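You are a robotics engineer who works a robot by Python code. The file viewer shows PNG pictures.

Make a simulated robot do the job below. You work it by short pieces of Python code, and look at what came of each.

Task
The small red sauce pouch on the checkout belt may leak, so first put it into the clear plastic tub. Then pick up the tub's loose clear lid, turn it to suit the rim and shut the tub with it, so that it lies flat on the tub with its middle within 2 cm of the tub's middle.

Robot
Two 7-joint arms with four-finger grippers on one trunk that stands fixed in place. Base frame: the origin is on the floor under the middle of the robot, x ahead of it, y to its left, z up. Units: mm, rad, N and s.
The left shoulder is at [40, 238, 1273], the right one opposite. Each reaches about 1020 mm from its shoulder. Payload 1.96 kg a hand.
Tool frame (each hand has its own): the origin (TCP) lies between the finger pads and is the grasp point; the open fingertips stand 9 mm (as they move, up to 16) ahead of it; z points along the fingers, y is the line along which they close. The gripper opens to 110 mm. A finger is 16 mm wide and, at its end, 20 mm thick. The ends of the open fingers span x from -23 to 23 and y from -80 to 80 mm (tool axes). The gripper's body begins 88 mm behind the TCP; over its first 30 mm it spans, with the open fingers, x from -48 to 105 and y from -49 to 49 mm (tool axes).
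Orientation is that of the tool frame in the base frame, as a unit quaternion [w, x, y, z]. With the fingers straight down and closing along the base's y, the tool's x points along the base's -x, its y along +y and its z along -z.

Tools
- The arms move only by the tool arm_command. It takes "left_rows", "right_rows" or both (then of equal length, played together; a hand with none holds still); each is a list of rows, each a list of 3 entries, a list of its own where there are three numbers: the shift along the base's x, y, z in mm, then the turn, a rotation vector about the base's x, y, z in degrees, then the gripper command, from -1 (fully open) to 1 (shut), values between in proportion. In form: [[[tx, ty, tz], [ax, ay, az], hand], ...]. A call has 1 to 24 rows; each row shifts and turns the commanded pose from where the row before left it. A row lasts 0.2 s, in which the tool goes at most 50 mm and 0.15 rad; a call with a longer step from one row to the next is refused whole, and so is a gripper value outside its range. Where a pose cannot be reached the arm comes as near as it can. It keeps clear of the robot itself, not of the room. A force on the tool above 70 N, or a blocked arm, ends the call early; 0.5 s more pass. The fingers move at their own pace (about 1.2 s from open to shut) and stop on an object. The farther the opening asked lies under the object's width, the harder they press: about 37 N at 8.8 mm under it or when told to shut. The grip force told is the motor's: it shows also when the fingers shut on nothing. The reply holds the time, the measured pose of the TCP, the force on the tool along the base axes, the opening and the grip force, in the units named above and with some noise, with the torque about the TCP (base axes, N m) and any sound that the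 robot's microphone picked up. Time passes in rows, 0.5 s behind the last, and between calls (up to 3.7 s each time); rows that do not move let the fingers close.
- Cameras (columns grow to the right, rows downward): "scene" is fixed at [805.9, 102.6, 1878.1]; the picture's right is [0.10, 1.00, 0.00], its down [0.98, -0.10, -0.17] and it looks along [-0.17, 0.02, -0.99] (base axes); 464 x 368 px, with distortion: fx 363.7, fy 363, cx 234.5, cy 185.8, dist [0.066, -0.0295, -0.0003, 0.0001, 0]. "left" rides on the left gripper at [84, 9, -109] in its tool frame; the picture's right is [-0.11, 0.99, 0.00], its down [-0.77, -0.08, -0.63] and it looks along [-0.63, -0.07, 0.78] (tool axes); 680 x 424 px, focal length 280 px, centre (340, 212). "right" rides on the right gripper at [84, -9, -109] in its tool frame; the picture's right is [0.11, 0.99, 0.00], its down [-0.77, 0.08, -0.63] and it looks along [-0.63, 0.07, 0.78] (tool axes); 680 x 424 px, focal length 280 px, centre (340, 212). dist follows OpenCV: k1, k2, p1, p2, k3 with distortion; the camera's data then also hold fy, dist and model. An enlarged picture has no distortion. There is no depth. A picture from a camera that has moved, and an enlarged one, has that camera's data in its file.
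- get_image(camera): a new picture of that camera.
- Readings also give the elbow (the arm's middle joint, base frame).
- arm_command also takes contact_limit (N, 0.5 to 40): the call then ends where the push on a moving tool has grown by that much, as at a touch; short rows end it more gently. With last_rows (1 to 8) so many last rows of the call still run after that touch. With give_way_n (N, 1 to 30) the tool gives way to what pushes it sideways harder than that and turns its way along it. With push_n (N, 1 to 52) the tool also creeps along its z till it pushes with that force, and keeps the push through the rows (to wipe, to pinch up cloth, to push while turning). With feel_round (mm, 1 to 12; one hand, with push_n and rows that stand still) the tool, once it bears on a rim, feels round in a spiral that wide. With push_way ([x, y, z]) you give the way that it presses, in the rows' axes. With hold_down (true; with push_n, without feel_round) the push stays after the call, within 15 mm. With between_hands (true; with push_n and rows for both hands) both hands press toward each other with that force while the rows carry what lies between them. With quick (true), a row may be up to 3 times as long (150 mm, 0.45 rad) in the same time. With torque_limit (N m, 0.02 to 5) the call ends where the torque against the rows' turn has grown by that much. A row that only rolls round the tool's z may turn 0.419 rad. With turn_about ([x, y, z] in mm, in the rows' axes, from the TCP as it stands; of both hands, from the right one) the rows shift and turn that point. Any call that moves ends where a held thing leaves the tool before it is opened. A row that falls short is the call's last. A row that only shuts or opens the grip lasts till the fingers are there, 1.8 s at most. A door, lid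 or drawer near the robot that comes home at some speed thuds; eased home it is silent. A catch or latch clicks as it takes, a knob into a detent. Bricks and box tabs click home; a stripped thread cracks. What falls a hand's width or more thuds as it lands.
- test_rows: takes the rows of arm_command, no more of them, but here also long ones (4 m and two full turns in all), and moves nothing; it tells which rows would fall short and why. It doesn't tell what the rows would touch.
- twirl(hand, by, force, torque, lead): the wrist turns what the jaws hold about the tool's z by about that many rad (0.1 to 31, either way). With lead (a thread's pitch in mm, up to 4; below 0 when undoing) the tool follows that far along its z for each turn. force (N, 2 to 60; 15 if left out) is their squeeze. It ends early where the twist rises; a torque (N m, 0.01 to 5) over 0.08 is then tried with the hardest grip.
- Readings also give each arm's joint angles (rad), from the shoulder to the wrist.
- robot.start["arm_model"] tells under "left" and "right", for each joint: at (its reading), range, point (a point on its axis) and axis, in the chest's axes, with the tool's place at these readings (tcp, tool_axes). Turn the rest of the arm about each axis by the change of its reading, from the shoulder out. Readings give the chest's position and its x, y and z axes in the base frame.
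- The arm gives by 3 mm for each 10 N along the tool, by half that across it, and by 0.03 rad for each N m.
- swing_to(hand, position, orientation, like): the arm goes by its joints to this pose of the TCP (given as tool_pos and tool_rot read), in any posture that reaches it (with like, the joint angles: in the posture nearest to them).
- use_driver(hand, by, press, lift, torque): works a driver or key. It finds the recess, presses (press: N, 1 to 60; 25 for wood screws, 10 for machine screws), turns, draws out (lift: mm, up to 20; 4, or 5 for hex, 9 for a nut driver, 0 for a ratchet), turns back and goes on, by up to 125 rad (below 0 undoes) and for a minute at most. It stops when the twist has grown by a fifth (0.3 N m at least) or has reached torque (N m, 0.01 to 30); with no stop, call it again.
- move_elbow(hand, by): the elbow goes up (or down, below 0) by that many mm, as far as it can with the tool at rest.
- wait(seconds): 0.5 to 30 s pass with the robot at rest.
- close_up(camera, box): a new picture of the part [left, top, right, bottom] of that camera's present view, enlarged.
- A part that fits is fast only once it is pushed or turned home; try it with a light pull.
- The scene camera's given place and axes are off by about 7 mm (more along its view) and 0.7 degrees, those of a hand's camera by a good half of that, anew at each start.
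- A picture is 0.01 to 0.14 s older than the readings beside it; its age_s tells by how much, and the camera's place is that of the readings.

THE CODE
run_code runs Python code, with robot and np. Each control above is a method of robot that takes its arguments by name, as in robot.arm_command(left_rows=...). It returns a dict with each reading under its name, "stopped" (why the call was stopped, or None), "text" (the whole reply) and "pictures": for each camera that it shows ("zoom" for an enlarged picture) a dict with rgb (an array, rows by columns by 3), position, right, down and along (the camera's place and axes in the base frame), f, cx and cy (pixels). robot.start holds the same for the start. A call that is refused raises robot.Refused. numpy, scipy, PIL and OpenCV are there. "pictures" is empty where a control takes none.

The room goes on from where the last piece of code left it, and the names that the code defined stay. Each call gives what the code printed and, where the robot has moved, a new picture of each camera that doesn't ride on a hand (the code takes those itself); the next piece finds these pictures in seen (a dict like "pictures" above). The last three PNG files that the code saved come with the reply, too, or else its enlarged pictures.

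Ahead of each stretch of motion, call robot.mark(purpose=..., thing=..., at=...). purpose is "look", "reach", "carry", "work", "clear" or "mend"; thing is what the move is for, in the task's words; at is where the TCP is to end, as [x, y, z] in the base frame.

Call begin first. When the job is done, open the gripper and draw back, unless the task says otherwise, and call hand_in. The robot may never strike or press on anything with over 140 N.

Request:
begin()

```text
The code runs in /workdir/runs/start0.
t: 0.0
left_tool_pos: [463.7, 252.9, 1174.9]
left_tool_rot: [-0.001, -0.068, 0.998, 0.0]
left_wrist_force: [-1.0, 0.2, -0.4]
left_ft_torque: [-0.04, 0.0, 0.01]
left_gripper_width: 110.1
left_grasp_force: 0.2
left_joint angles: [1.775, 0.902, -1.45, 2.143, -2.056, 2.152, -2.485]
left_elbow: [333.3, 563.4, 1337.8]
right_tool_pos: [506.5, -146.1, 1232.2]
right_tool_rot: [0.0, -0.064, 0.998, 0.001]
right_wrist_force: [-0.7, -0.9, -1.0]
right_ft_torque: [0.01, -0.03, -0.01]
right_gripper_width: 109.9
right_grasp_force: 0.0
right_joint angles: [2.019, 0.618, -1.665, 1.92, -1.812, 1.96, -2.62]
right_elbow: [385.1, -470.6, 1436.2]
chest position: [0.1, -0.3, 1273.0]
chest axes: [[1.0, 0.0, 0.0], [0.0, 1.0, 0.0], [0.0, 0.0, 1.0]]
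at 0 s; pictures: scene
```

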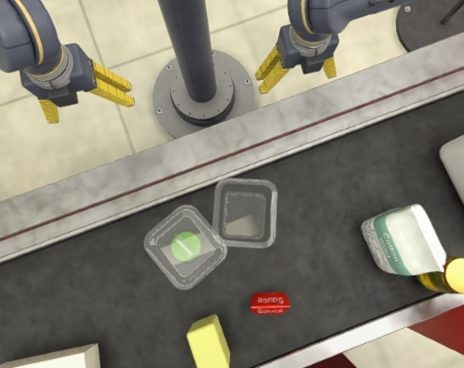

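```python
from PIL import Image
import cv2, json
print(robot.start.keys())
print(robot.start['arm_model'])
def save(p,name): Image.fromarray(np.asarray(p['rgb']).astype(np.uint8)).save(name)
r=robot.close_up(camera='scene',box=[130,160,310,330]); Z0=r['pictures']['zoom']; print(r['text']); save(Z0,'z0.png')
r=robot.get_image(camera='left'); L0=r['pictures']['left']; save(L0,'l0.png')
r=robot.get_image(camera='right'); R0=r['pictures']['right']; save(R0,'r0.png')
for p in (Z0,L0,R0): print({k:(v if k!='rgb' else v.shape) for k,v in p.items()})
```

```text
dict_keys(['stopped', 'text', 't', 'left_tool_pos', 'left_tool_rot', 'left_wrist_force', 'left_ft_torque', 'left_gripper_width', 'left_grasp_force', 'left_joint angles', 'left_elbow', 'right_tool_pos', 'right_tool_rot', 'right_wrist_force', 'right_ft_torque', 'right_gripper_width', 'right_grasp_force', 'right_joint angles', 'right_elbow', 'chest position', 'chest axes', 'pictures', 'arm_model'])
{'left': {'at': [1.775, 0.90286, -1.45124, 2.14274, -2.0567, 2.15269, -2.48465], 'range': [[-1.15192, 2.96706], [-0.40143, 2.56563], [-2.56563, 2.56563], [0.03491, 2.51327], [-2.86234, 2.86234], [-2.86234, 2.86234], [-3.00197, 3.00197]], 'point': [[40.0, 161.1, 0.0], [40.0, 238.3, 0.0], [120.5, 342.5, 16.7], [332.8, 565.4, 64.7], [395.2, 472.7, 91.0], [463.7, 252.7, 129.1], [463.6, 252.6, 74.1]], 'axis': [[0.0, -1.0, 0.0], [-0.2027, 0.0, 0.9792], [-0.6065, -0.7851, -0.1256], [0.293, -0.0739, -0.9533], [-0.2933, 0.942, -0.1631], [0.4317, 0.7517, 0.4986], [0.0009, 0.0016, 1.0]], 'slides': [False, False, False, False, False, False, False], 'tcp': [463.5, 252.3, -98.7], 'tool_axes': [[-0.9908, -0.1352, 0.0011], [-0.1352, 0.9908, -0.0014], [-0.0009, -0.0016, -1.0]]}, 'right': {'at': [2.01917, 0.61802, -1.66417, 1.91986, -1.81095, 1.95913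, -2.62026], 'range': [[-1.15192, 2.96706], [-0.40143, 2.56563], [-2.56563, 2.56563], [0.03491, 2.51327], [-2.86234, 2.86234], [-2.86234, 2.86234], [-3.00197, 3.00197]], 'point': [[40.0, -161.1, 0.0], [40.0, -238.3, 0.0], [137.5, -315.2, 46.9], [383.5, -467.9, 161.8], [443.0, -371.1, 178.5], [507.3, -146.8, 186.8], [507.3, -146.7, 131.8]], 'axis': [[0.0, -1.0, 0.0], [0.4335, 0.0, -0.9012], [0.7345, -0.5795, 0.3533], [-0.3829, 0.076, 0.9207], [0.2754, 0.9607, 0.0352], [-0.525, 0.6895, -0.499], [-0.0003, 0.0015, -1.0]], 'slides': [False, False, False, False, False, False, False], 'tcp': [507.3, -146.4, -41.1], 'tool_axes': [[-0.9916, -0.1295, 0.0], [-0.1295, 0.9916, 0.0016], [-0.0003, 0.0015, -1.0]]}}
2.21 times; it has an f, cx and cy of its own
{'position': array([ 805.9,  102.6, 1878.1]), 'right': array([0.0976, 0.9952, 0.    ]), 'down': array([ 0.9813, -0.0962, -0.1668]), 'along': array([-0.166 ,  0.0163, -0.986 ]), 'f': 804.6, 'cx': 263.6, 'cy': 57.0, 'age_s': 0.089, 'rgb': (374, 464, 3)}
{'position': array([ 379.2,  250.3, 1283.7]), 'right': array([-0.0273,  0.9996, -0.0016]), 'down': array([0.7771, 0.0222, 0.629 ]), 'along': array([ 0.6288,  0.0159, -0.7774]), 'f': 280.4, 'cx': 340.0, 'cy': 212.0, 'age_s': 0.049, 'rgb': (424, 680, 3)}
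{'position': array([ 426.4, -164.9, 1339.8]), 'right': array([-2.339e-01,  9.722e-01,  6.000e-04]), 'down': array([0.7545, 0.1812, 0.6308]), 'along': array([ 0.6133,  0.148 , -0.7759]), 'f': 280.4, 'cx': 340.0, 'cy': 212.0, 'age_s': 0.022, 'rgb': (424, 680, 3)}
at 0 s; pictures: z0.png, l0.png, r0.png
```

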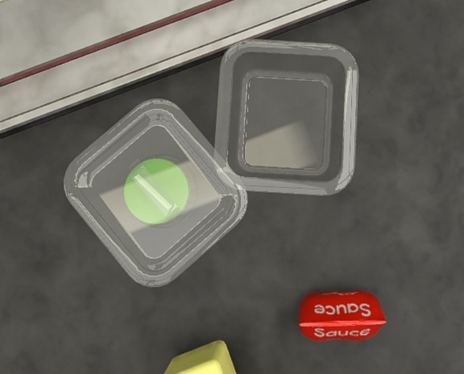

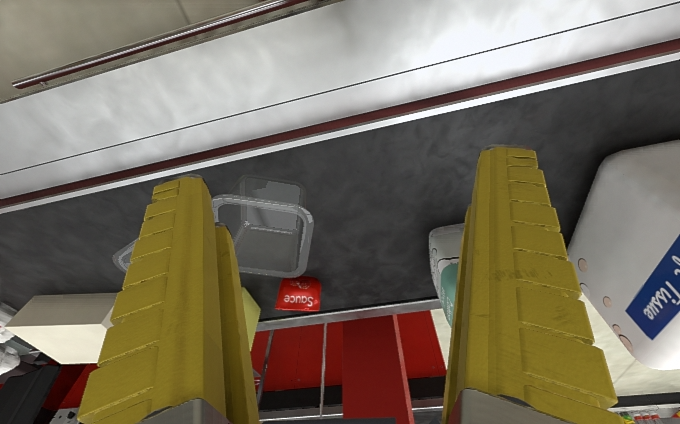

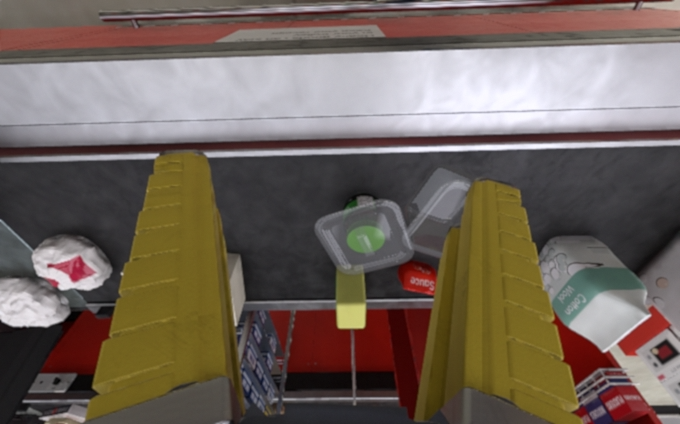

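```python
r=robot.close_up(camera='right',box=[300,160,480,310]); ZR=r['pictures']['zoom']; save(ZR,'zr.png')
r=robot.close_up(camera='left',box=[195,160,355,325]); ZL=r['pictures']['zoom']; save(ZL,'zl.png')
r=robot.close_up(camera='scene',box=[138,198,238,296]); ZS=r['pictures']['zoom']; 
def up(p,name,k=2): 
    Image.fromarray(np.asarray(p['rgb']).astype(np.uint8)).resize((p['rgb'].shape[1]*k,p['rgb'].shape[0]*k),Image.BICUBIC).save(name)
up(ZR,'zr.png');up(ZL,'zl.png');up(ZS,'zs.png')
for p in (ZR,ZL,ZS): print({k:(v if k!='rgb' else v.shape) for k,v in p.items()})
```

```text
{'position': array([ 426.4, -164.9, 1339.8]), 'right': array([-2.339e-01,  9.722e-01,  6.000e-04]), 'down': array([0.7545, 0.1812, 0.6308]), 'along': array([ 0.6133,  0.148 , -0.7759]), 'f': 792.6, 'cx': 198.7, 'cy': 147.0, 'age_s': 0.022, 'rgb': (424, 680, 3)}
{'position': array([ 379.2,  250.3, 1283.7]), 'right': array([-0.0273,  0.9996, -0.0016]), 'down': array([0.7771, 0.0222, 0.629 ]), 'along': array([ 0.6288,  0.0159, -0.7774]), 'f': 720.6, 'cx': 507.0, 'cy': 133.6, 'age_s': 0.049, 'rgb': (424, 680, 3)}
{'position': array([ 805.9,  102.6, 1878.1]), 'right': array([0.0976, 0.9952, 0.    ]), 'down': array([ 0.9813, -0.0962, -0.1668]), 'along': array([-0.166 ,  0.0163, -0.986 ]), 'f': 1391.4, 'cx': 409.0, 'cy': -46.6, 'age_s': 0.089, 'rgb': (374, 464, 3)}
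at 0 s; pictures: zr.png, zl.png, zs.png
```

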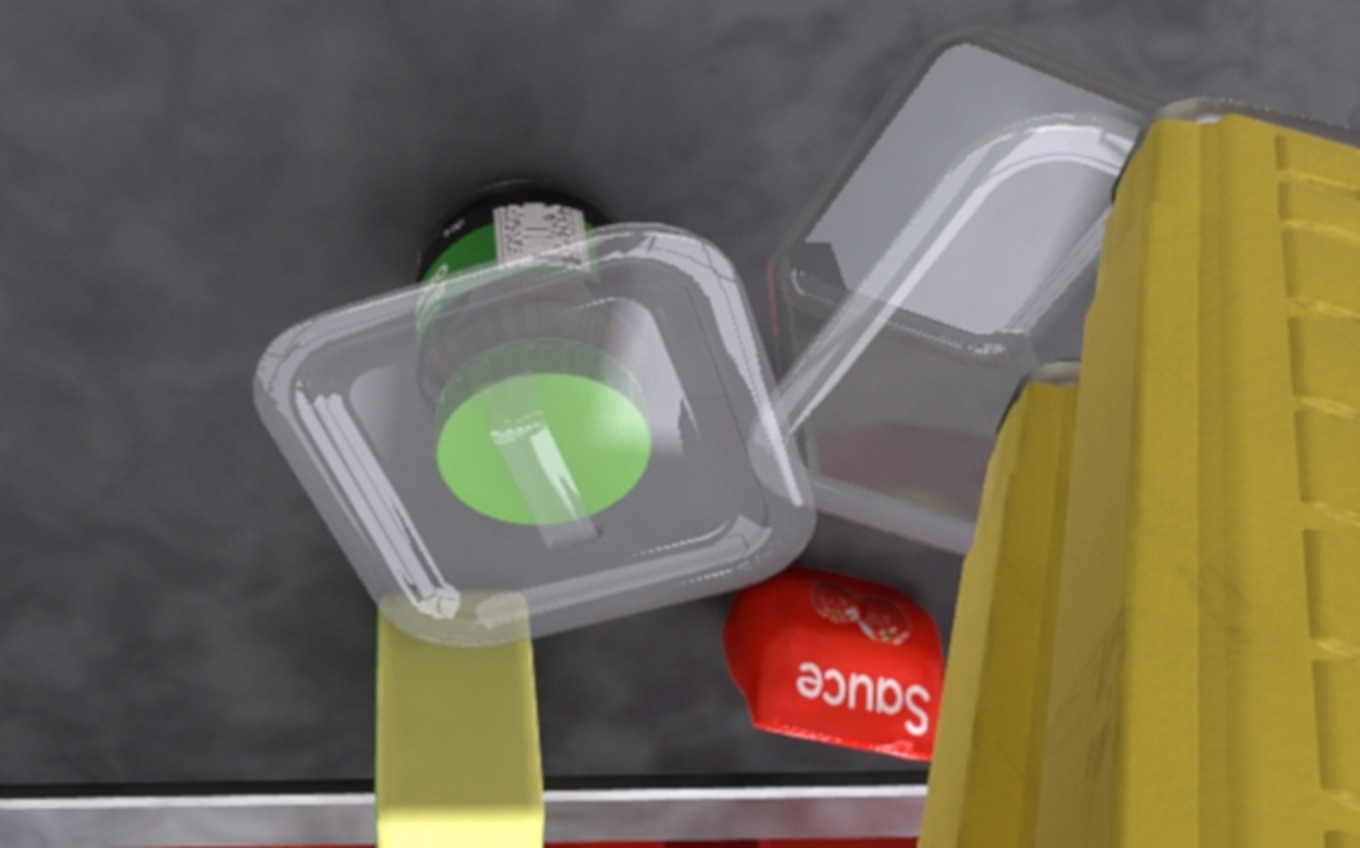

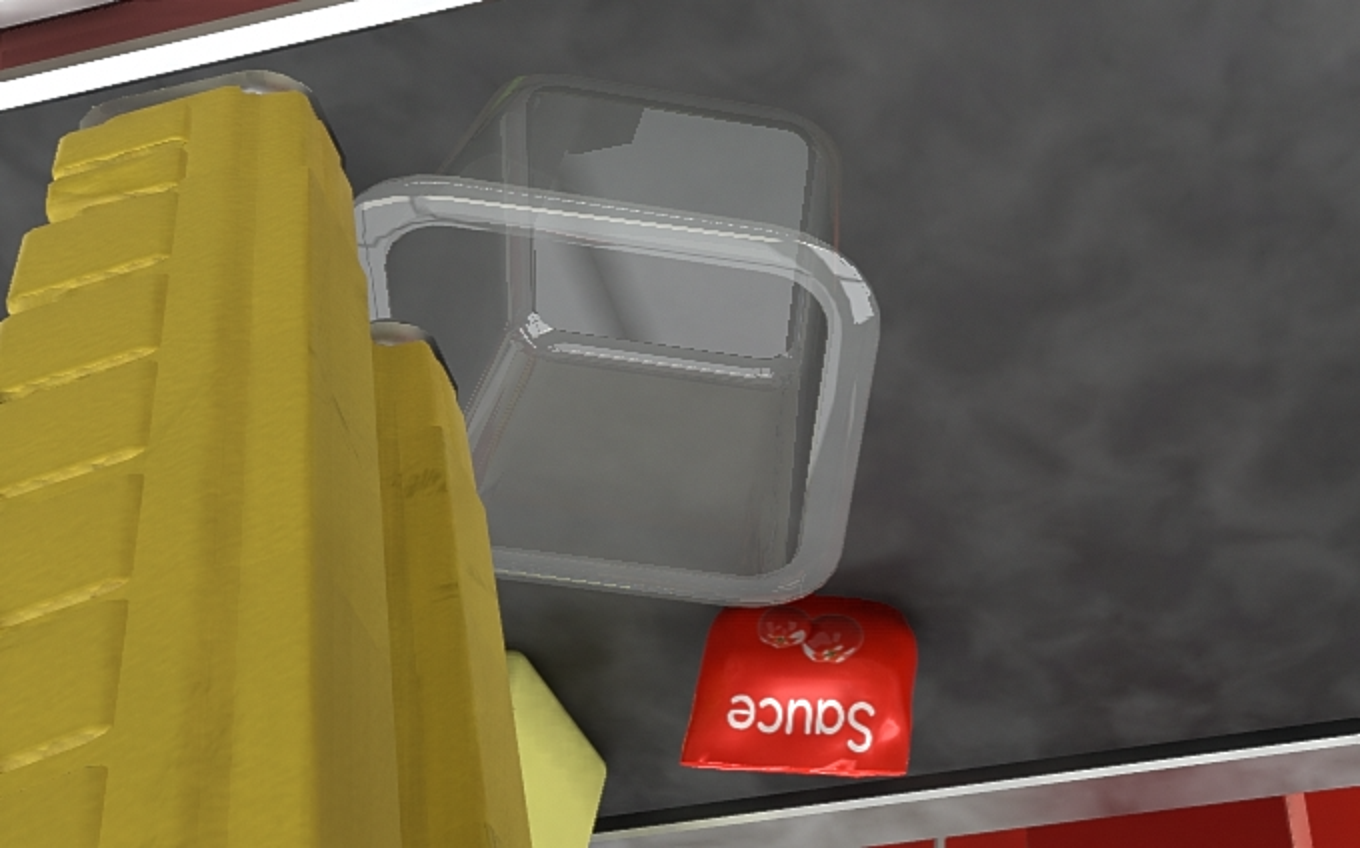

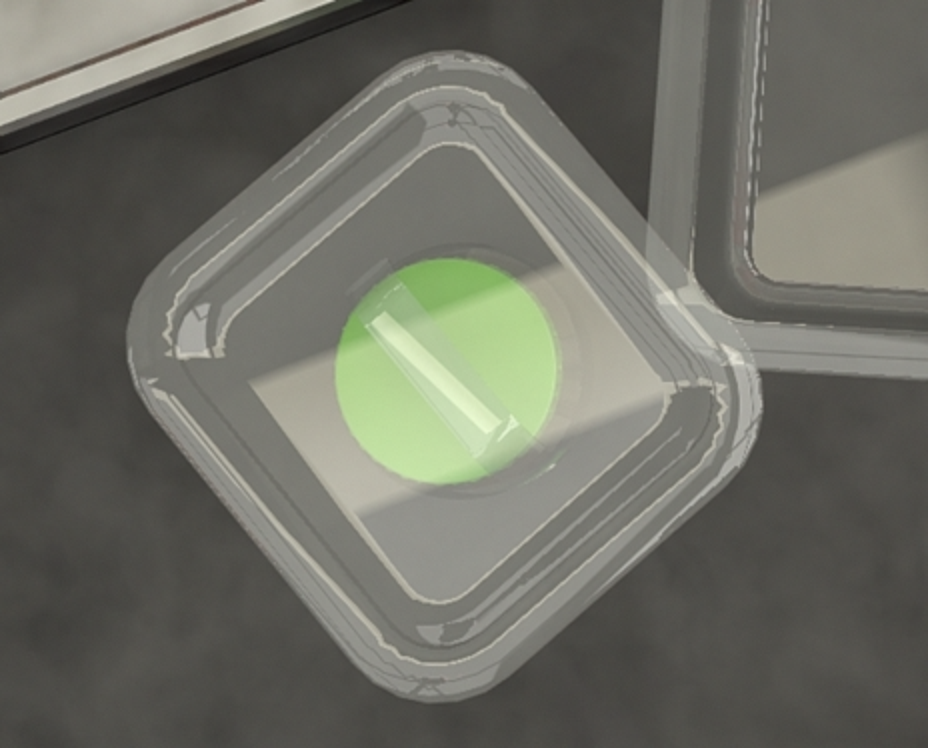

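```python
def ray(p,u,v,k=1):
    if k!=1: u=(u+0.5)/k-0.5; v=(v+0.5)/k-0.5
    d=p['along']+p['right']*(u-p['cx'])/p['f']+p['down']*(v-p['cy'])/p['f']
    return np.array(p['position'],float), d/np.linalg.norm(d)
def onz(p,u,v,z,k=1):
    o,d=ray(p,u,v,k); return o+d*(z-o[2])/d[2]
def tri(*rays):
    A=np.zeros((3,3));b=np.zeros(3)
    for o,d in rays:
        M=np.eye(3)-np.outer(d,d);A+=M;b+=M@o
    x=np.linalg.solve(A,b)
    return x.round(1),[round(float(np.linalg.norm(np.cross(x-o,d))),1) for o,d in rays]
def proj(p,X,k=1):
    X=np.atleast_2d(X)-p['position']
    z=X@p['along']; uv=np.c_[p['cx']+p['f']*(X@p['right'])/z,p['cy']+p['f']*(X@p['down'])/z]
    return (uv+0.5)*k-0.5
print('cap centre',tri(ray(ZR,544,448,2),ray(ZS,446,371,2)))
r=robot.close_up(camera='scene',box=[200,170,300,255]); ZT=r['pictures']['zoom']; up(ZT,'zt.png')
r=robot.close_up(camera='scene',box=[232,272,310,334]); ZP=r['pictures']['zoom']; up(ZP,'zp.png')
for p in (ZT,ZP): print({k:(v if k!='rgb' else v.shape) for k,v in p.items()})
```

```text
cap centre (array([792.6, -21.9, 944.7]), [2.3, 2.3])
{'position': array([ 805.9,  102.6, 1878.1]), 'right': array([0.0976, 0.9952, 0.    ]), 'down': array([ 0.9813, -0.0962, -0.1668]), 'along': array([-0.166 ,  0.0163, -0.986 ]), 'f': 1599.4, 'cx': 164.1, 'cy': 69.4, 'age_s': 0.089, 'rgb': (374, 464, 3)}
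{'position': array([ 805.9,  102.6, 1878.1]), 'right': array([0.0976, 0.9952, 0.    ]), 'down': array([ 0.9813, -0.0962, -0.1668]), 'along': array([-0.166 ,  0.0163, -0.986 ]), 'f': 2177.9, 'cx': 14.7, 'cy': -510.7, 'age_s': 0.089, 'rgb': (374, 464, 3)}
at 0 s; pictures: zt.png, zp.png
```

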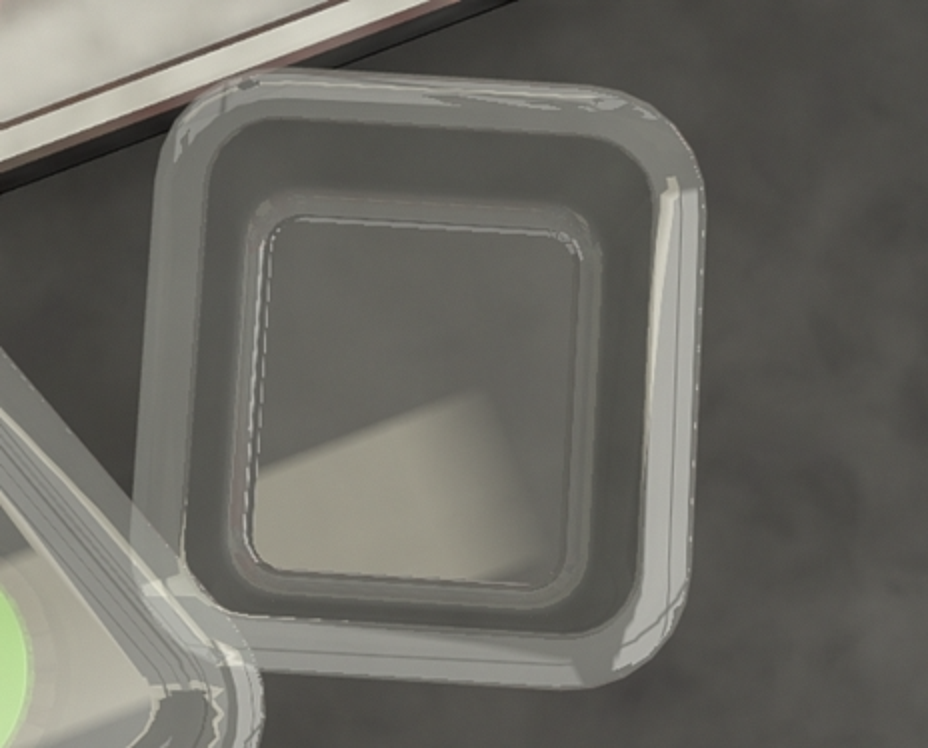

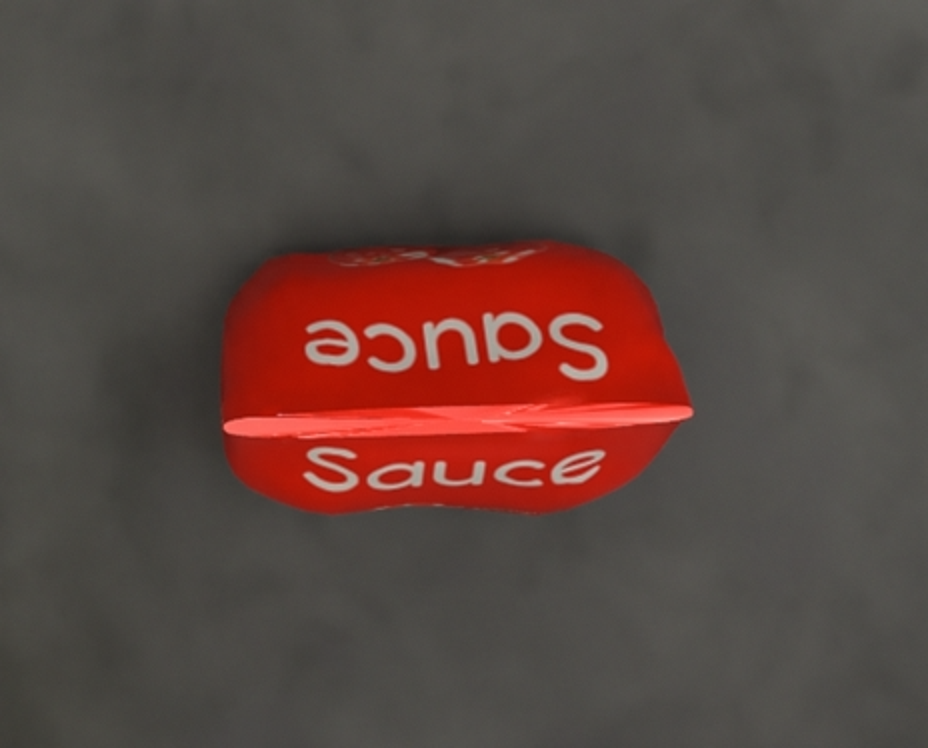

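```python
print('pouch top -y',tri(ray(ZP,224,428,2),ray(ZL,682,764,2)),tri(ray(ZP,224,428,2),ray(ZR,753,726,2)),tri(ray(ZL,682,764,2),ray(ZR,753,726,2)))
print('pouch top +y',tri(ray(ZP,693,412,2),ray(ZL,907,774,2)))
# tub bottom corners
print('bottom far -y',tri(ray(ZT,262,562,2),ray(ZL,540,328,2)),tri(ray(ZT,262,562,2),ray(ZR,800,275,2)),tri(ray(ZL,540,328,2),ray(ZR,800,275,2)))
print('bottom near +y',tri(ray(ZT,572,243,2),ray(ZL,803,135,2)))
print('bottom near -y',tri(ray(ZT,280,224,2),ray(ZL,535,95,2)),tri(ray(ZT,280,224,2),ray(ZR,960,42,2)))
print('rim near +y',tri(ray(ZT,675,122,2),ray(ZL,858,265,2)))
print('rim far +y',tri(ray(ZT,657,660,2),ray(ZL,818,588,2)))
print('rim near -y',tri(ray(ZT,192,98,2),ray(ZL,378,186,2)))
for z in (890,900,910,920):
    print(z,[onz(ZT,*uv,z,2)[:2].round(1) for uv in [(290,68),(600,87),(706,210),(692,580),(570,687),(280,672),(134,500),(155,190)]])
    print(' ',[onz(ZL,*uv,z,2)[:2].round(1) for uv in [(460,176),(790,230),(879,330),(842,550),(740,604),(500,580)]])
```

```text
pouch top -y (array([954.8, 123.7, 927.6]), [5.3, 5.3]) (array([959.1, 126.7, 918.7]), [2.7, 2.7]) (array([950.6, 118.9, 927.8]), [1.0, 1.0])
pouch top +y (array([962.1, 222.3, 926.1]), [4.9, 4.9])
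bottom far -y (array([764.2,  78.7, 855.5]), [7.1, 7.1]) (array([767.8,  83.4, 847.1]), [2.0, 2.0]) (array([758. ,  74.4, 861.1]), [1.0, 1.0])
bottom near +y (array([672.5, 188. , 850.7]), [7.0, 7.0])
bottom near -y (array([656.7,  95.2, 853.7]), [6.6, 6.6]) (array([658.8, 100. , 841.6]), [1.4, 1.4])
rim near +y (array([652.9, 215.2, 947.7]), [5.2, 5.2])
rim far +y (array([808.4, 193. , 945.1]), [4.3, 4.3])
rim near -y (array([630.4,  75.4, 943.9]), [3.9, 3.9])
890 [array([615.7, 109. ]), array([631.3, 205.4]), array([673.3, 233.9]), array([786.6, 216.3]), array([815. , 175.5]), array([801.9,  88.1]), array([745.6,  48.4]), array([650.2,  63.4])]
  [array([663.5,  71.9]), array([683.2, 180.7]), array([728.2, 209.8]), array([851.3, 190.5]), array([888.5, 144.5]), array([875.2,  43.7])]
900 [array([617.7, 109. ]), array([633. , 204.3]), array([674.7, 232.6]), array([786.8, 215.1]), array([814.9, 174.8]), array([802. ,  88.3]), array([746.2,  48.9]), array([651.8,  63.8])]
  [array([656.3,  76.4]), array([675.4, 182.4]), array([719.4, 210.8]), array([839.3, 192. ]), array([875.5, 147.2]), array([862.6,  48.9])]
910 [array([619.6, 108.9]), array([634.8, 203.3]), array([676. , 231.3]), array([787., 214.]), array([814.9, 174.1]), array([802. ,  88.4]), array([746.9,  49.5]), array([653.4,  64.2])]
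  [array([649.1,  81. ]), array([667.7, 184.2]), array([710.5, 211.9]), array([827.3, 193.5]), array([862.6, 149.9]), array([850. ,  54.2])]
920 [array([621.5, 108.8]), array([636.6, 202.3]), array([677.3, 230. ]), array([787.2, 212.8]), array([814.8, 173.3]), array([802.1,  88.5]), array([747.5,  50. ]), array([655. ,  64.5])]
  [array([641.8,  85.5]), array([660., 186.]), array([701.6, 212.9]), array([815.4, 195. ]), array([849.7, 152.6]), array([837.4,  59.4])]
at 0 s; pictures: none, as the robot has not moved
```

```python
from scipy.spatial.transform import Rotation as Rot
def q2R(q): return Rot.from_quat([q[1],q[2],q[3],q[0]])
def R2q(R): q=R.as_quat(); return [q[3],q[0],q[1],q[2]]
S=robot.start
pL=np.array(S['left_tool_pos']);RL=q2R(S['left_tool_rot'])
pR=np.array(S['right_tool_pos']);RR=q2R(S['right_tool_rot'])
DOWN=Rot.from_matrix(np.diag([-1,1,-1]))
def ori(tilt=0,az=0,roll=0):
    # tilt: fingers lean outward toward azimuth az; roll: yaw of the hand before the tilt
    return Rot.from_euler('z',az,degrees=True)*Rot.from_euler('y',-tilt,degrees=True)*Rot.from_euler('z',roll,degrees=True)*DOWN
def test(hand,p0,R0_,p,R):
    row=[[list(map(float,p-p0)),list(map(float,(R*R0_.inv()).as_rotvec(degrees=True))),-1]]
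    return robot.test_rows(**{hand+'_rows':row})['text']
for tilt,roll in [(0,90),(30,90),(40,90),(45,90),(50,90),(45,-90),(45,0),(50,175),(50,-175)]:
    print(tilt,roll,test('left',pL,RL,np.array([954,168,900.]),ori(tilt,-4,roll)))
# finger shape
cam=dict(position=np.array([84,9,-109.]),right=np.array([-0.11,0.99,0]),down=np.array([-0.77,-0.08,-0.63]),along=np.array([-0.63,-0.07,0.78]),f=280.4,cx=340,cy=212)
camL={k:(RL.inv().apply(L0[k]) if k in('right','down','along') else L0[k]) for k in('right','down','along','f','cx','cy')}; camL['position']=RL.inv().apply(L0['position']-pL); print(camL)
up(L0,'l0.png')
r=robot.close_up(camera='scene',box=[0,20,150,140]); up(r['pictures']['zoom'],'g1.png'); G1=r['pictures']['zoom']
r=robot.close_up(camera='scene',box=[240,0,365,100]); up(r['pictures']['zoom'],'g2.png'); G2=r['pictures']['zoom']
```

```text
0 90 left hand would fall short: row 1 (row 1: the arm is stretched; short by 151.0 mm and 0.367 rad; no clear posture reaches the last pose from here)
30 90 left hand would fall short: row 1 (row 1: the arm is stretched; short by 39.0 mm and 0.105 rad; no clear posture reaches the last pose from here)
40 90 left hand would fall short: row 1 (row 1: the arm is stretched; short by 8.0 mm and 0.017 rad; no clear posture reaches the last pose from here)
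45 90 every row is in reach
50 90 every row is in reach
45 -90 left hand would fall short: row 1 (row 1: joint 3, 7 at its end (1 is at the shoulder); short by 176.0 mm and 0.576 rad; another posture of the arm reaches the last pose)
45 0 every row is in reach
50 175 every row is in reach
50 -175 every row is in reach
{'right': array([-0.10854398,  0.99406434,  0.00151859]), 'down': array([-0.77167292, -0.08332761, -0.63055188]), 'along': array([-0.62669469, -0.06964473,  0.77614199]), 'f': 280.4, 'cx': 340.0, 'cy': 212.0, 'position': array([  84.28856559,    8.90062371, -108.63087318])}
at 0 s; pictures: scene, l0.png, g1.png, g2.png
```

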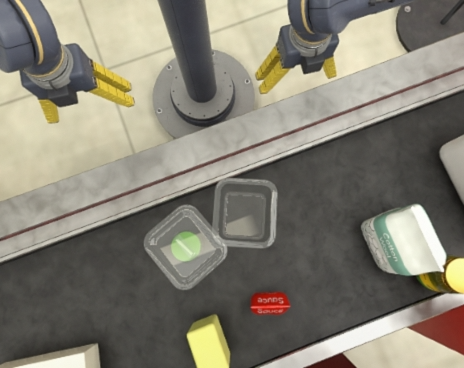

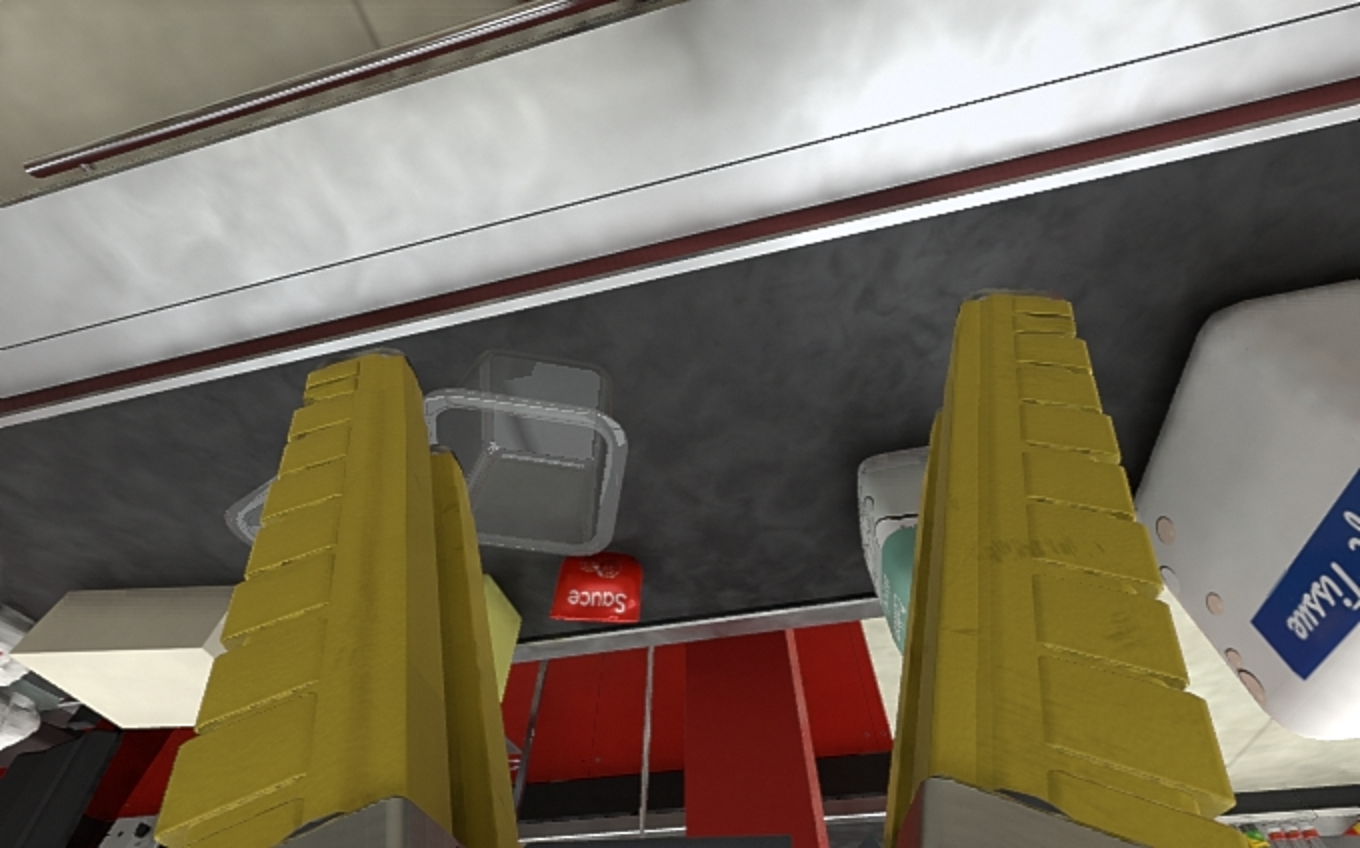

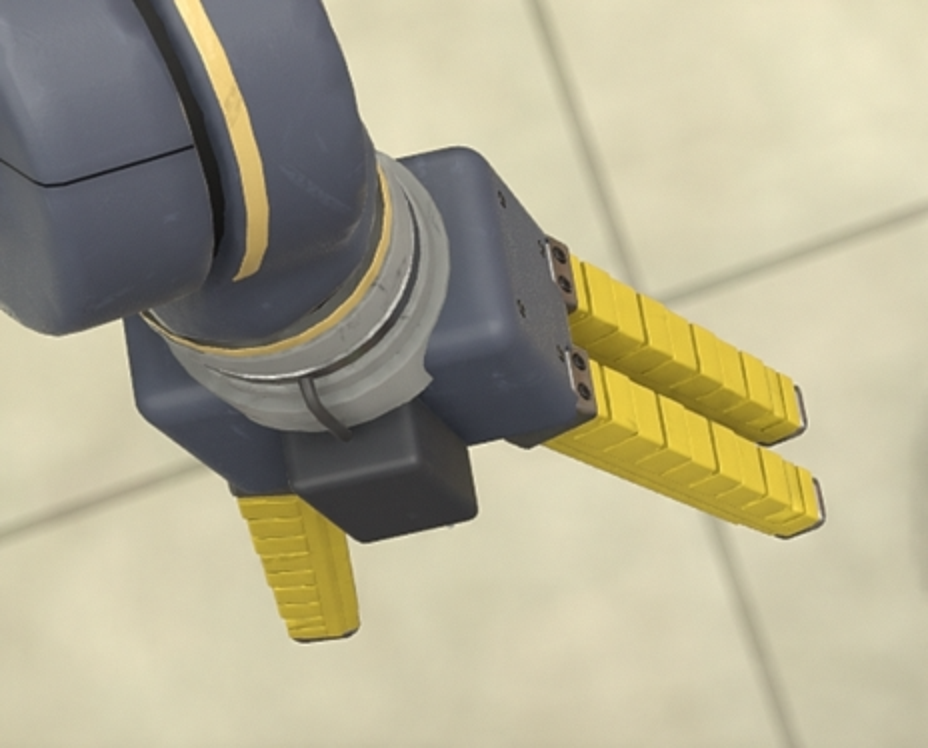

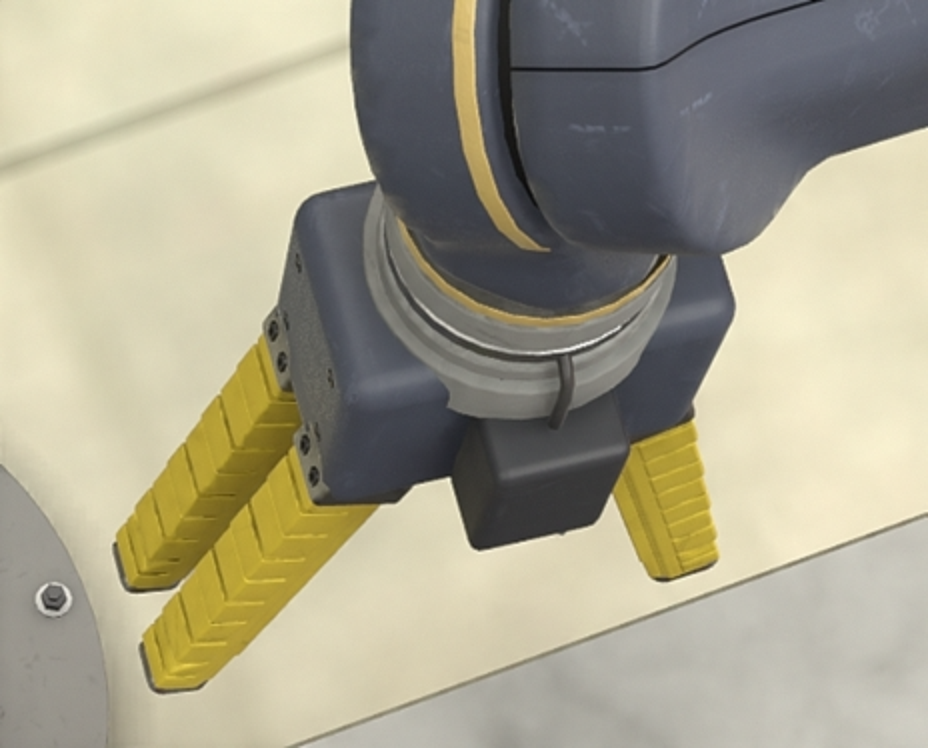

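```python
def onx(p,u,v,x,k=1):
    o,d=ray(p,u,v,k); return (o+d*(x-o[0])/d[0]).round(1)
print('L finger front face inner edge',[onx(camL,u,v,23,2) for u,v in [(382,355),(403,400),(403,600),(403,795)]])
print('L finger far inner edge',[onx(camL,u,v,7,2) for u,v in [(408,362),(422,392),(433,600),(450,830)]])
print('L outer',[onx(camL,u,v,23,2) for u,v in [(308,372),(245,575),(157,835)]])
print('R front inner',[onx(camL,u,v,23,2) for u,v in [(980,297),(955,340),(940,600),(930,778)]])
print('R outer',[onx(camL,u,v,23,2) for u,v in [(1072,302),(1162,590),(1235,800)]])
print(proj(camL,[[15,-55,0],[15,55,0],[-15,-55,0],[-15,55,0],[15,-55,9],[15,55,9],[0,0,0]],2))
r=robot.close_up(camera='right',box=[385,250,455,305]); ZR2=r['pictures']['zoom']; up(ZR2,'a.png')
r=robot.close_up(camera='left',box=[262,266,336,322]); ZL2=r['pictures']['zoom']; up(ZL2,'b.png')
```

```text
L finger front face inner edge [array([ 23. , -67.3,   1.9]), array([ 23. , -54.5, -17.4]), array([ 23. , -35.3, -65.1]), array([ 23. , -26. , -88.3])]
L finger far inner edge [array([  7. , -77.2,  25.3]), array([  7. , -67.1,   9.3]), array([  7. , -41.5, -54.2]), array([  7. , -27.6, -87. ])]
L outer [array([ 23. , -82.9,  -2.6]), array([ 23. , -61.7, -59.1]), array([ 23. , -50.6, -91. ])]
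R front inner [array([23. , 66.7,  2.1]), array([ 23. ,  55.6, -13.8]), array([ 23. ,  33.2, -70. ]), array([ 23. ,  25.8, -88.6])]
R outer [array([23. , 82.7, -3.6]), array([ 23. ,  58. , -70.4]), array([ 23. ,  50.9, -91.2])]
[[443.61765664 383.32817864]
 [921.48971723 339.51593219]
 [485.20887724 474.43996593]
 [902.61899626 441.24482296]
 [455.56230841 362.5270278 ]
 [908.74764687 319.83016612]
 [682.39784284 413.45738725]]
at 0 s; pictures: a.png, b.png
```

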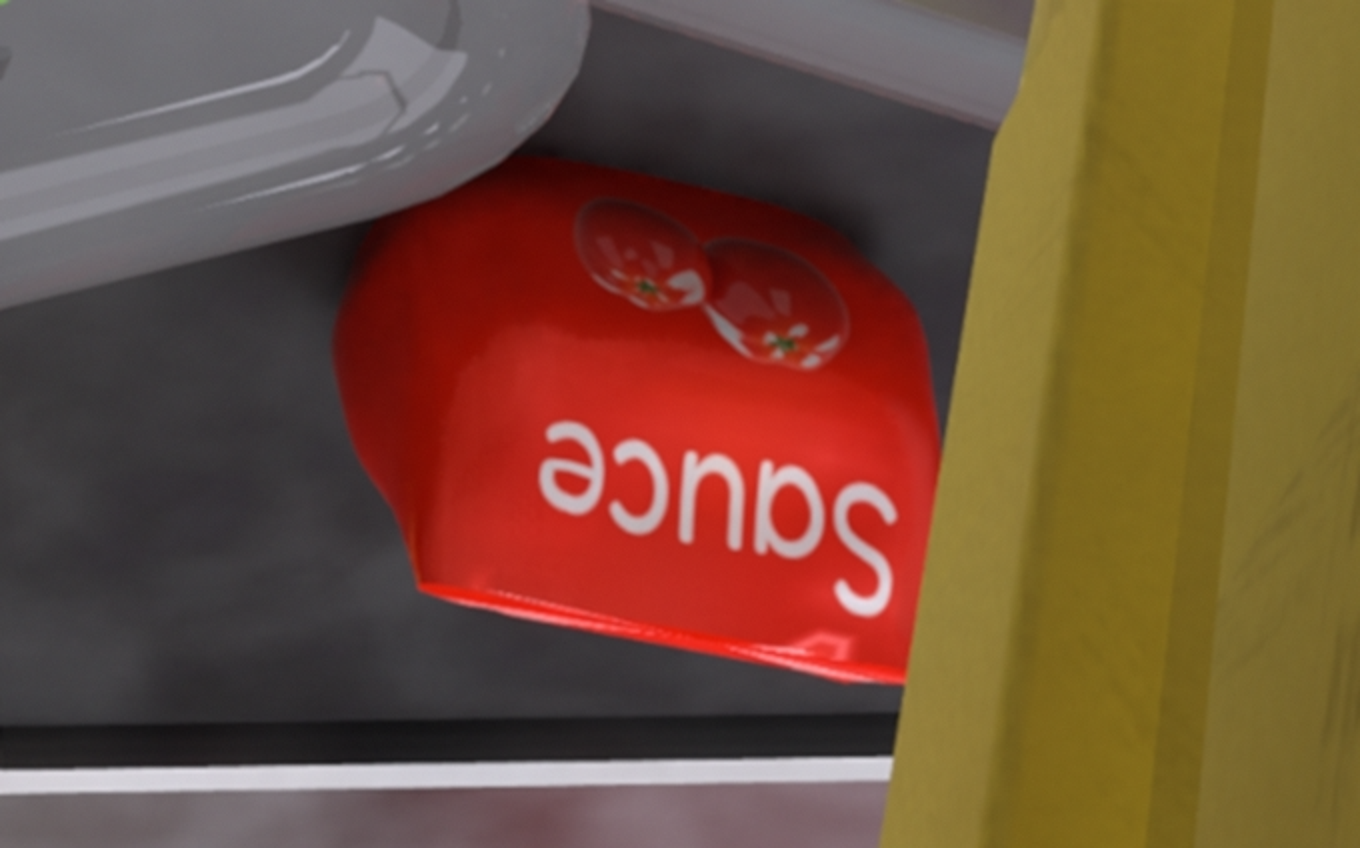

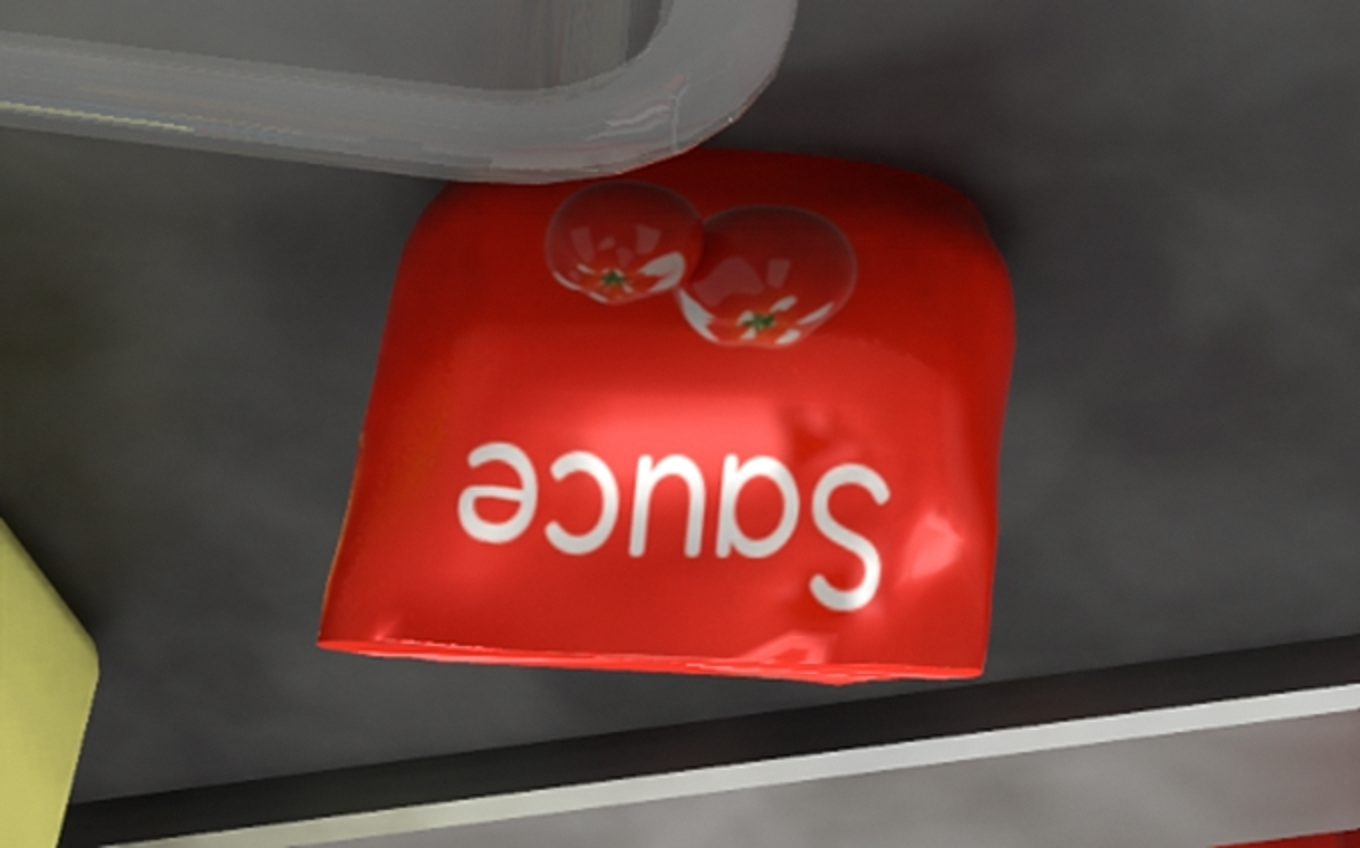

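```python
from scipy.optimize import least_squares
for p in (Z0,ZS,ZT,ZP): p['cam']='scene'
for p in (L0,ZL,ZL2): p['cam']='left'
for p in (R0,ZR,ZR2): p['cam']='right'
OBS={
'top-':[(ZP,224,428),(ZL2,319,643),(ZR2,419,586)],
'top+':[(ZP,693,412),(ZL2,983,674)],
'u1':[(ZP,432,369),(ZL2,637,556),(ZR2,686,542)],
'u2':[(ZP,466,367),(ZL2,692,556),(ZR2,734,550)],
'a1':[(ZP,488,314),(ZL2,722,459),(ZR2,762,460)],
'S1':[(ZP,598,330),(ZL2,884,498),(ZR2,890,520)],
'S2':[(ZP,563,369),(ZL2,815,578),(ZR2,840,582)],
'e':[(ZP,311,329),(ZL2,472,460),(ZR2,550,432)],
't1':[(ZP,366,257),(ZL2,612,279),(ZR2,647,287)],
't2':[(ZP,488,258),(ZL2,763,322),(ZR2,786,345)],
't1b':[(ZL2,628,182),(ZR2,625,199)],
'cap':[(ZR,544,448),(ZS,446,371)],
'rim1':[(ZT,675,122),(ZL,858,265)],
'rim2':[(ZT,657,660),(ZL,818,588)],
'b1':[(ZT,572,243),(ZL,803,135)],
'b2':[(ZT,280,224),(ZL,535,95),(ZR,960,42)],
}
CN=['scene','left','right']
COR={c:np.zeros(6) for c in CN}
def fix(p,cor=None):
    c=(cor or COR)[p['cam']]
    M=np.c_[p['right'],p['down'],p['along']]
    M2=M@Rot.from_rotvec(c[3:],degrees=True).as_matrix()
    q=dict(p);q['position']=p['position']+M@c[:3];q['right'],q['down'],q['along']=M2.T
    return q
SIG={'scene':np.array([4,4,6,.4,.4,.4]),'left':np.array([2.2,2.2,3,.23,.23,.23]),'right':np.array([2.2,2.2,3,.23,.23,.23])}
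def BA(OBS,loose=('rim','b')):
    names=list(OBS)
    X0=np.array([tri(*[ray(p,u,v,2) for p,u,v in OBS[n]])[0] for n in names])
    def res(x):
        cor={c:x[6*i:6*i+6] for i,c in enumerate(CN)}
        r=[cor[c]/SIG[c] for c in CN]; cache={}
        for n,X in zip(names,x[18:].reshape(-1,3)):
            for p,u,v in OBS[n]:
                if id(p) not in cache: cache[id(p)]=fix(p,cor)
                o,d=ray(cache[id(p)],u,v,2)
                r.append(np.cross(X-o,d)/(1.5 if n.startswith(loose) else 0.4))
        return np.concatenate(r)
    s=least_squares(res,np.r_[np.zeros(18),X0.ravel()])
    print('cost',s.cost)
    for i,c in enumerate(CN): COR[c]=s.x[6*i:6*i+6]; print(c,COR[c].round(2))
    P=dict(zip(names,s.x[18:].reshape(-1,3)))
    for n in names: print(n,P[n].round(1))
    return P
P=BA(OBS)
mid=(P['top-']+P['top+'])/2; w=P['top+']-P['top-']; w[2]=0; w/=np.linalg.norm(w); t=np.array([w[1],-w[0],0])
print(mid,np.degrees(np.arctan2(t[1],t[0])))
for n in list(P)[:11]: print(n,np.array([(P[n]-mid)@t,(P[n]-mid)@w,P[n][2]-mid[2]]).round(1))
```

```text
cost 30.348956677222553
scene [-4.23 -1.19  2.17  0.27 -0.27  0.  ]
left [ 0.86  0.16  1.76  0.04 -0.02 -0.05]
right [ 0.39  0.48 -1.34 -0.1   0.08 -0.04]
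top- [948.7 120.5 929. ]
top+ [955.1 218.6 928.1]
u1 [942.9 166.2 917. ]
u2 [943.  174.1 917. ]
a1 [934.5 179.  905.4]
S1 [939.6 202.8 908.6]
S2 [945.1 193.3 918.8]
e [933.7 141.3 907. ]
t1 [923.  158.4 882.1]
t2 [925.1 183.  887.9]
t1b [923.6 159.6 863.1]
cap [785.1 -26.  956. ]
rim1 [648.1 211.6 951.4]
rim2 [802.7 189.7 947.6]
b1 [667.6 184.4 855.3]
b2 [652.6  92.3 857.4]
[951.87519334 169.53908577 928.56135835] -3.7209729487606245
top- [  0.  -49.1   0.4]
top+ [-0.  49.1 -0.4]
u1 [ -8.7  -3.9 -11.5]
u2 [ -9.1   4.  -11.6]
a1 [-18.    8.3 -23.2]
S1 [-14.4  32.3 -19.9]
S2 [-8.3 23.3 -9.8]
e [-16.3 -29.3 -21.6]
t1 [-28.1 -13.  -46.5]
t2 [-27.6  11.7 -40.7]
t1b [-27.6 -11.8 -65.5]
at 0 s; pictures: none, as the robot has not moved
```

```python
def cu(cam,box,name=None):
    p=robot.close_up(camera=cam,box=box)['pictures']['zoom']; p['cam']=cam
    if name: up(p,name)
    return p
def gi(cam,name=None):
    p=robot.get_image(camera=cam)['pictures'][cam]; p['cam']=cam
    if name: up(p,name)
    return p
ZW=cu('scene',[200,130,464,345])
def draw(p,curves,name,k=2):
    im=cv2.resize(np.asarray(p['rgb']).astype(np.uint8),None,fx=k,fy=k,interpolation=cv2.INTER_CUBIC)
    q=fix(p)
    for X,col in curves:
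        for u,v in proj(q,X,k):
            if abs(u)<5000 and abs(v)<5000: cv2.circle(im,(int(round(u)),int(round(v))),1,col,-1)
    Image.fromarray(im).save(name)
g=np.array([[x,y,852] for x in range(600,1001,50) for y in range(50,601,5)]+[[x,y,852] for x in range(600,1001,5) for y in range(50,601,50)])
draw(ZW,[(g,(0,255,255))],'a.png')
ZC=cu('right',[520,215,680,365],'b.png')
f=fix(ZT)
print('outer',[onz(f,*uv,948,2)[:2].round(1) for uv in [(290,68),(600,87),(706,210),(692,580),(570,687),(280,672),(134,500),(155,190)]])
print('inner',[onz(f,*uv,948,2)[:2].round(1) for uv in [(290,119),(580,136),(653,210),(639,560),(570,635),(280,619),(187,500),(206,190)]])
print('bottom',[onz(f,*uv,858,2)[:2].round(1) for uv in [(310,195),(550,207),(601,270),(586,550),(530,607),(290,594),(229,500),(246,250)]])
f=fix(ZS)
print('lid',[onz(f,*uv,960,2)[:2].round(1) for uv in [(160,265),(380,78),(535,90),(735,335),(730,488),(510,673),(360,668),(150,412)]])
f2=fix(ZR)
print('fin',tri(ray(f,376,320,2),ray(f2,518,433,2)),tri(ray(f,490,445,2),ray(f2,575,543,2)))
```

```text
outer [array([620.3, 100.6]), array([634.9, 191.2]), array([674.5, 218. ]), array([780.9, 201.4]), array([807.6, 163.2]), array([795.4,  81.1]), array([742.5,  43.7]), array([652.8,  57.7])]
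inner [array([635.6,  99.2]), array([649. , 183.7]), array([672.9, 202.6]), array([773.8, 186.9]), array([793. , 164.8]), array([780.5,  82.5]), array([744.,  59.]), array([654.2,  72.6])]
bottom [array([644.6, 103.3]), array([656. , 179.8]), array([677.9, 193.8]), array([766.1, 179.2]), array([782.1, 159.7]), array([770.7,  84.8]), array([739.5,  68.4]), array([660.4,  81.1])]
lid [array([ 742. , -116.1]), array([687.7, -40.2]), array([696.7,  10.6]), array([782.8,  69.1]), array([831.2,  63. ]), array([882. , -12.2]), array([875.8, -59.7]), array([ 789., -122.])]
fin (array([766.4, -43.5, 972.3]), [1.7, 1.7]) (array([809.5, -10.2, 974.8]), [1.2, 1.2])
at 0 s; pictures: a.png, b.png
```

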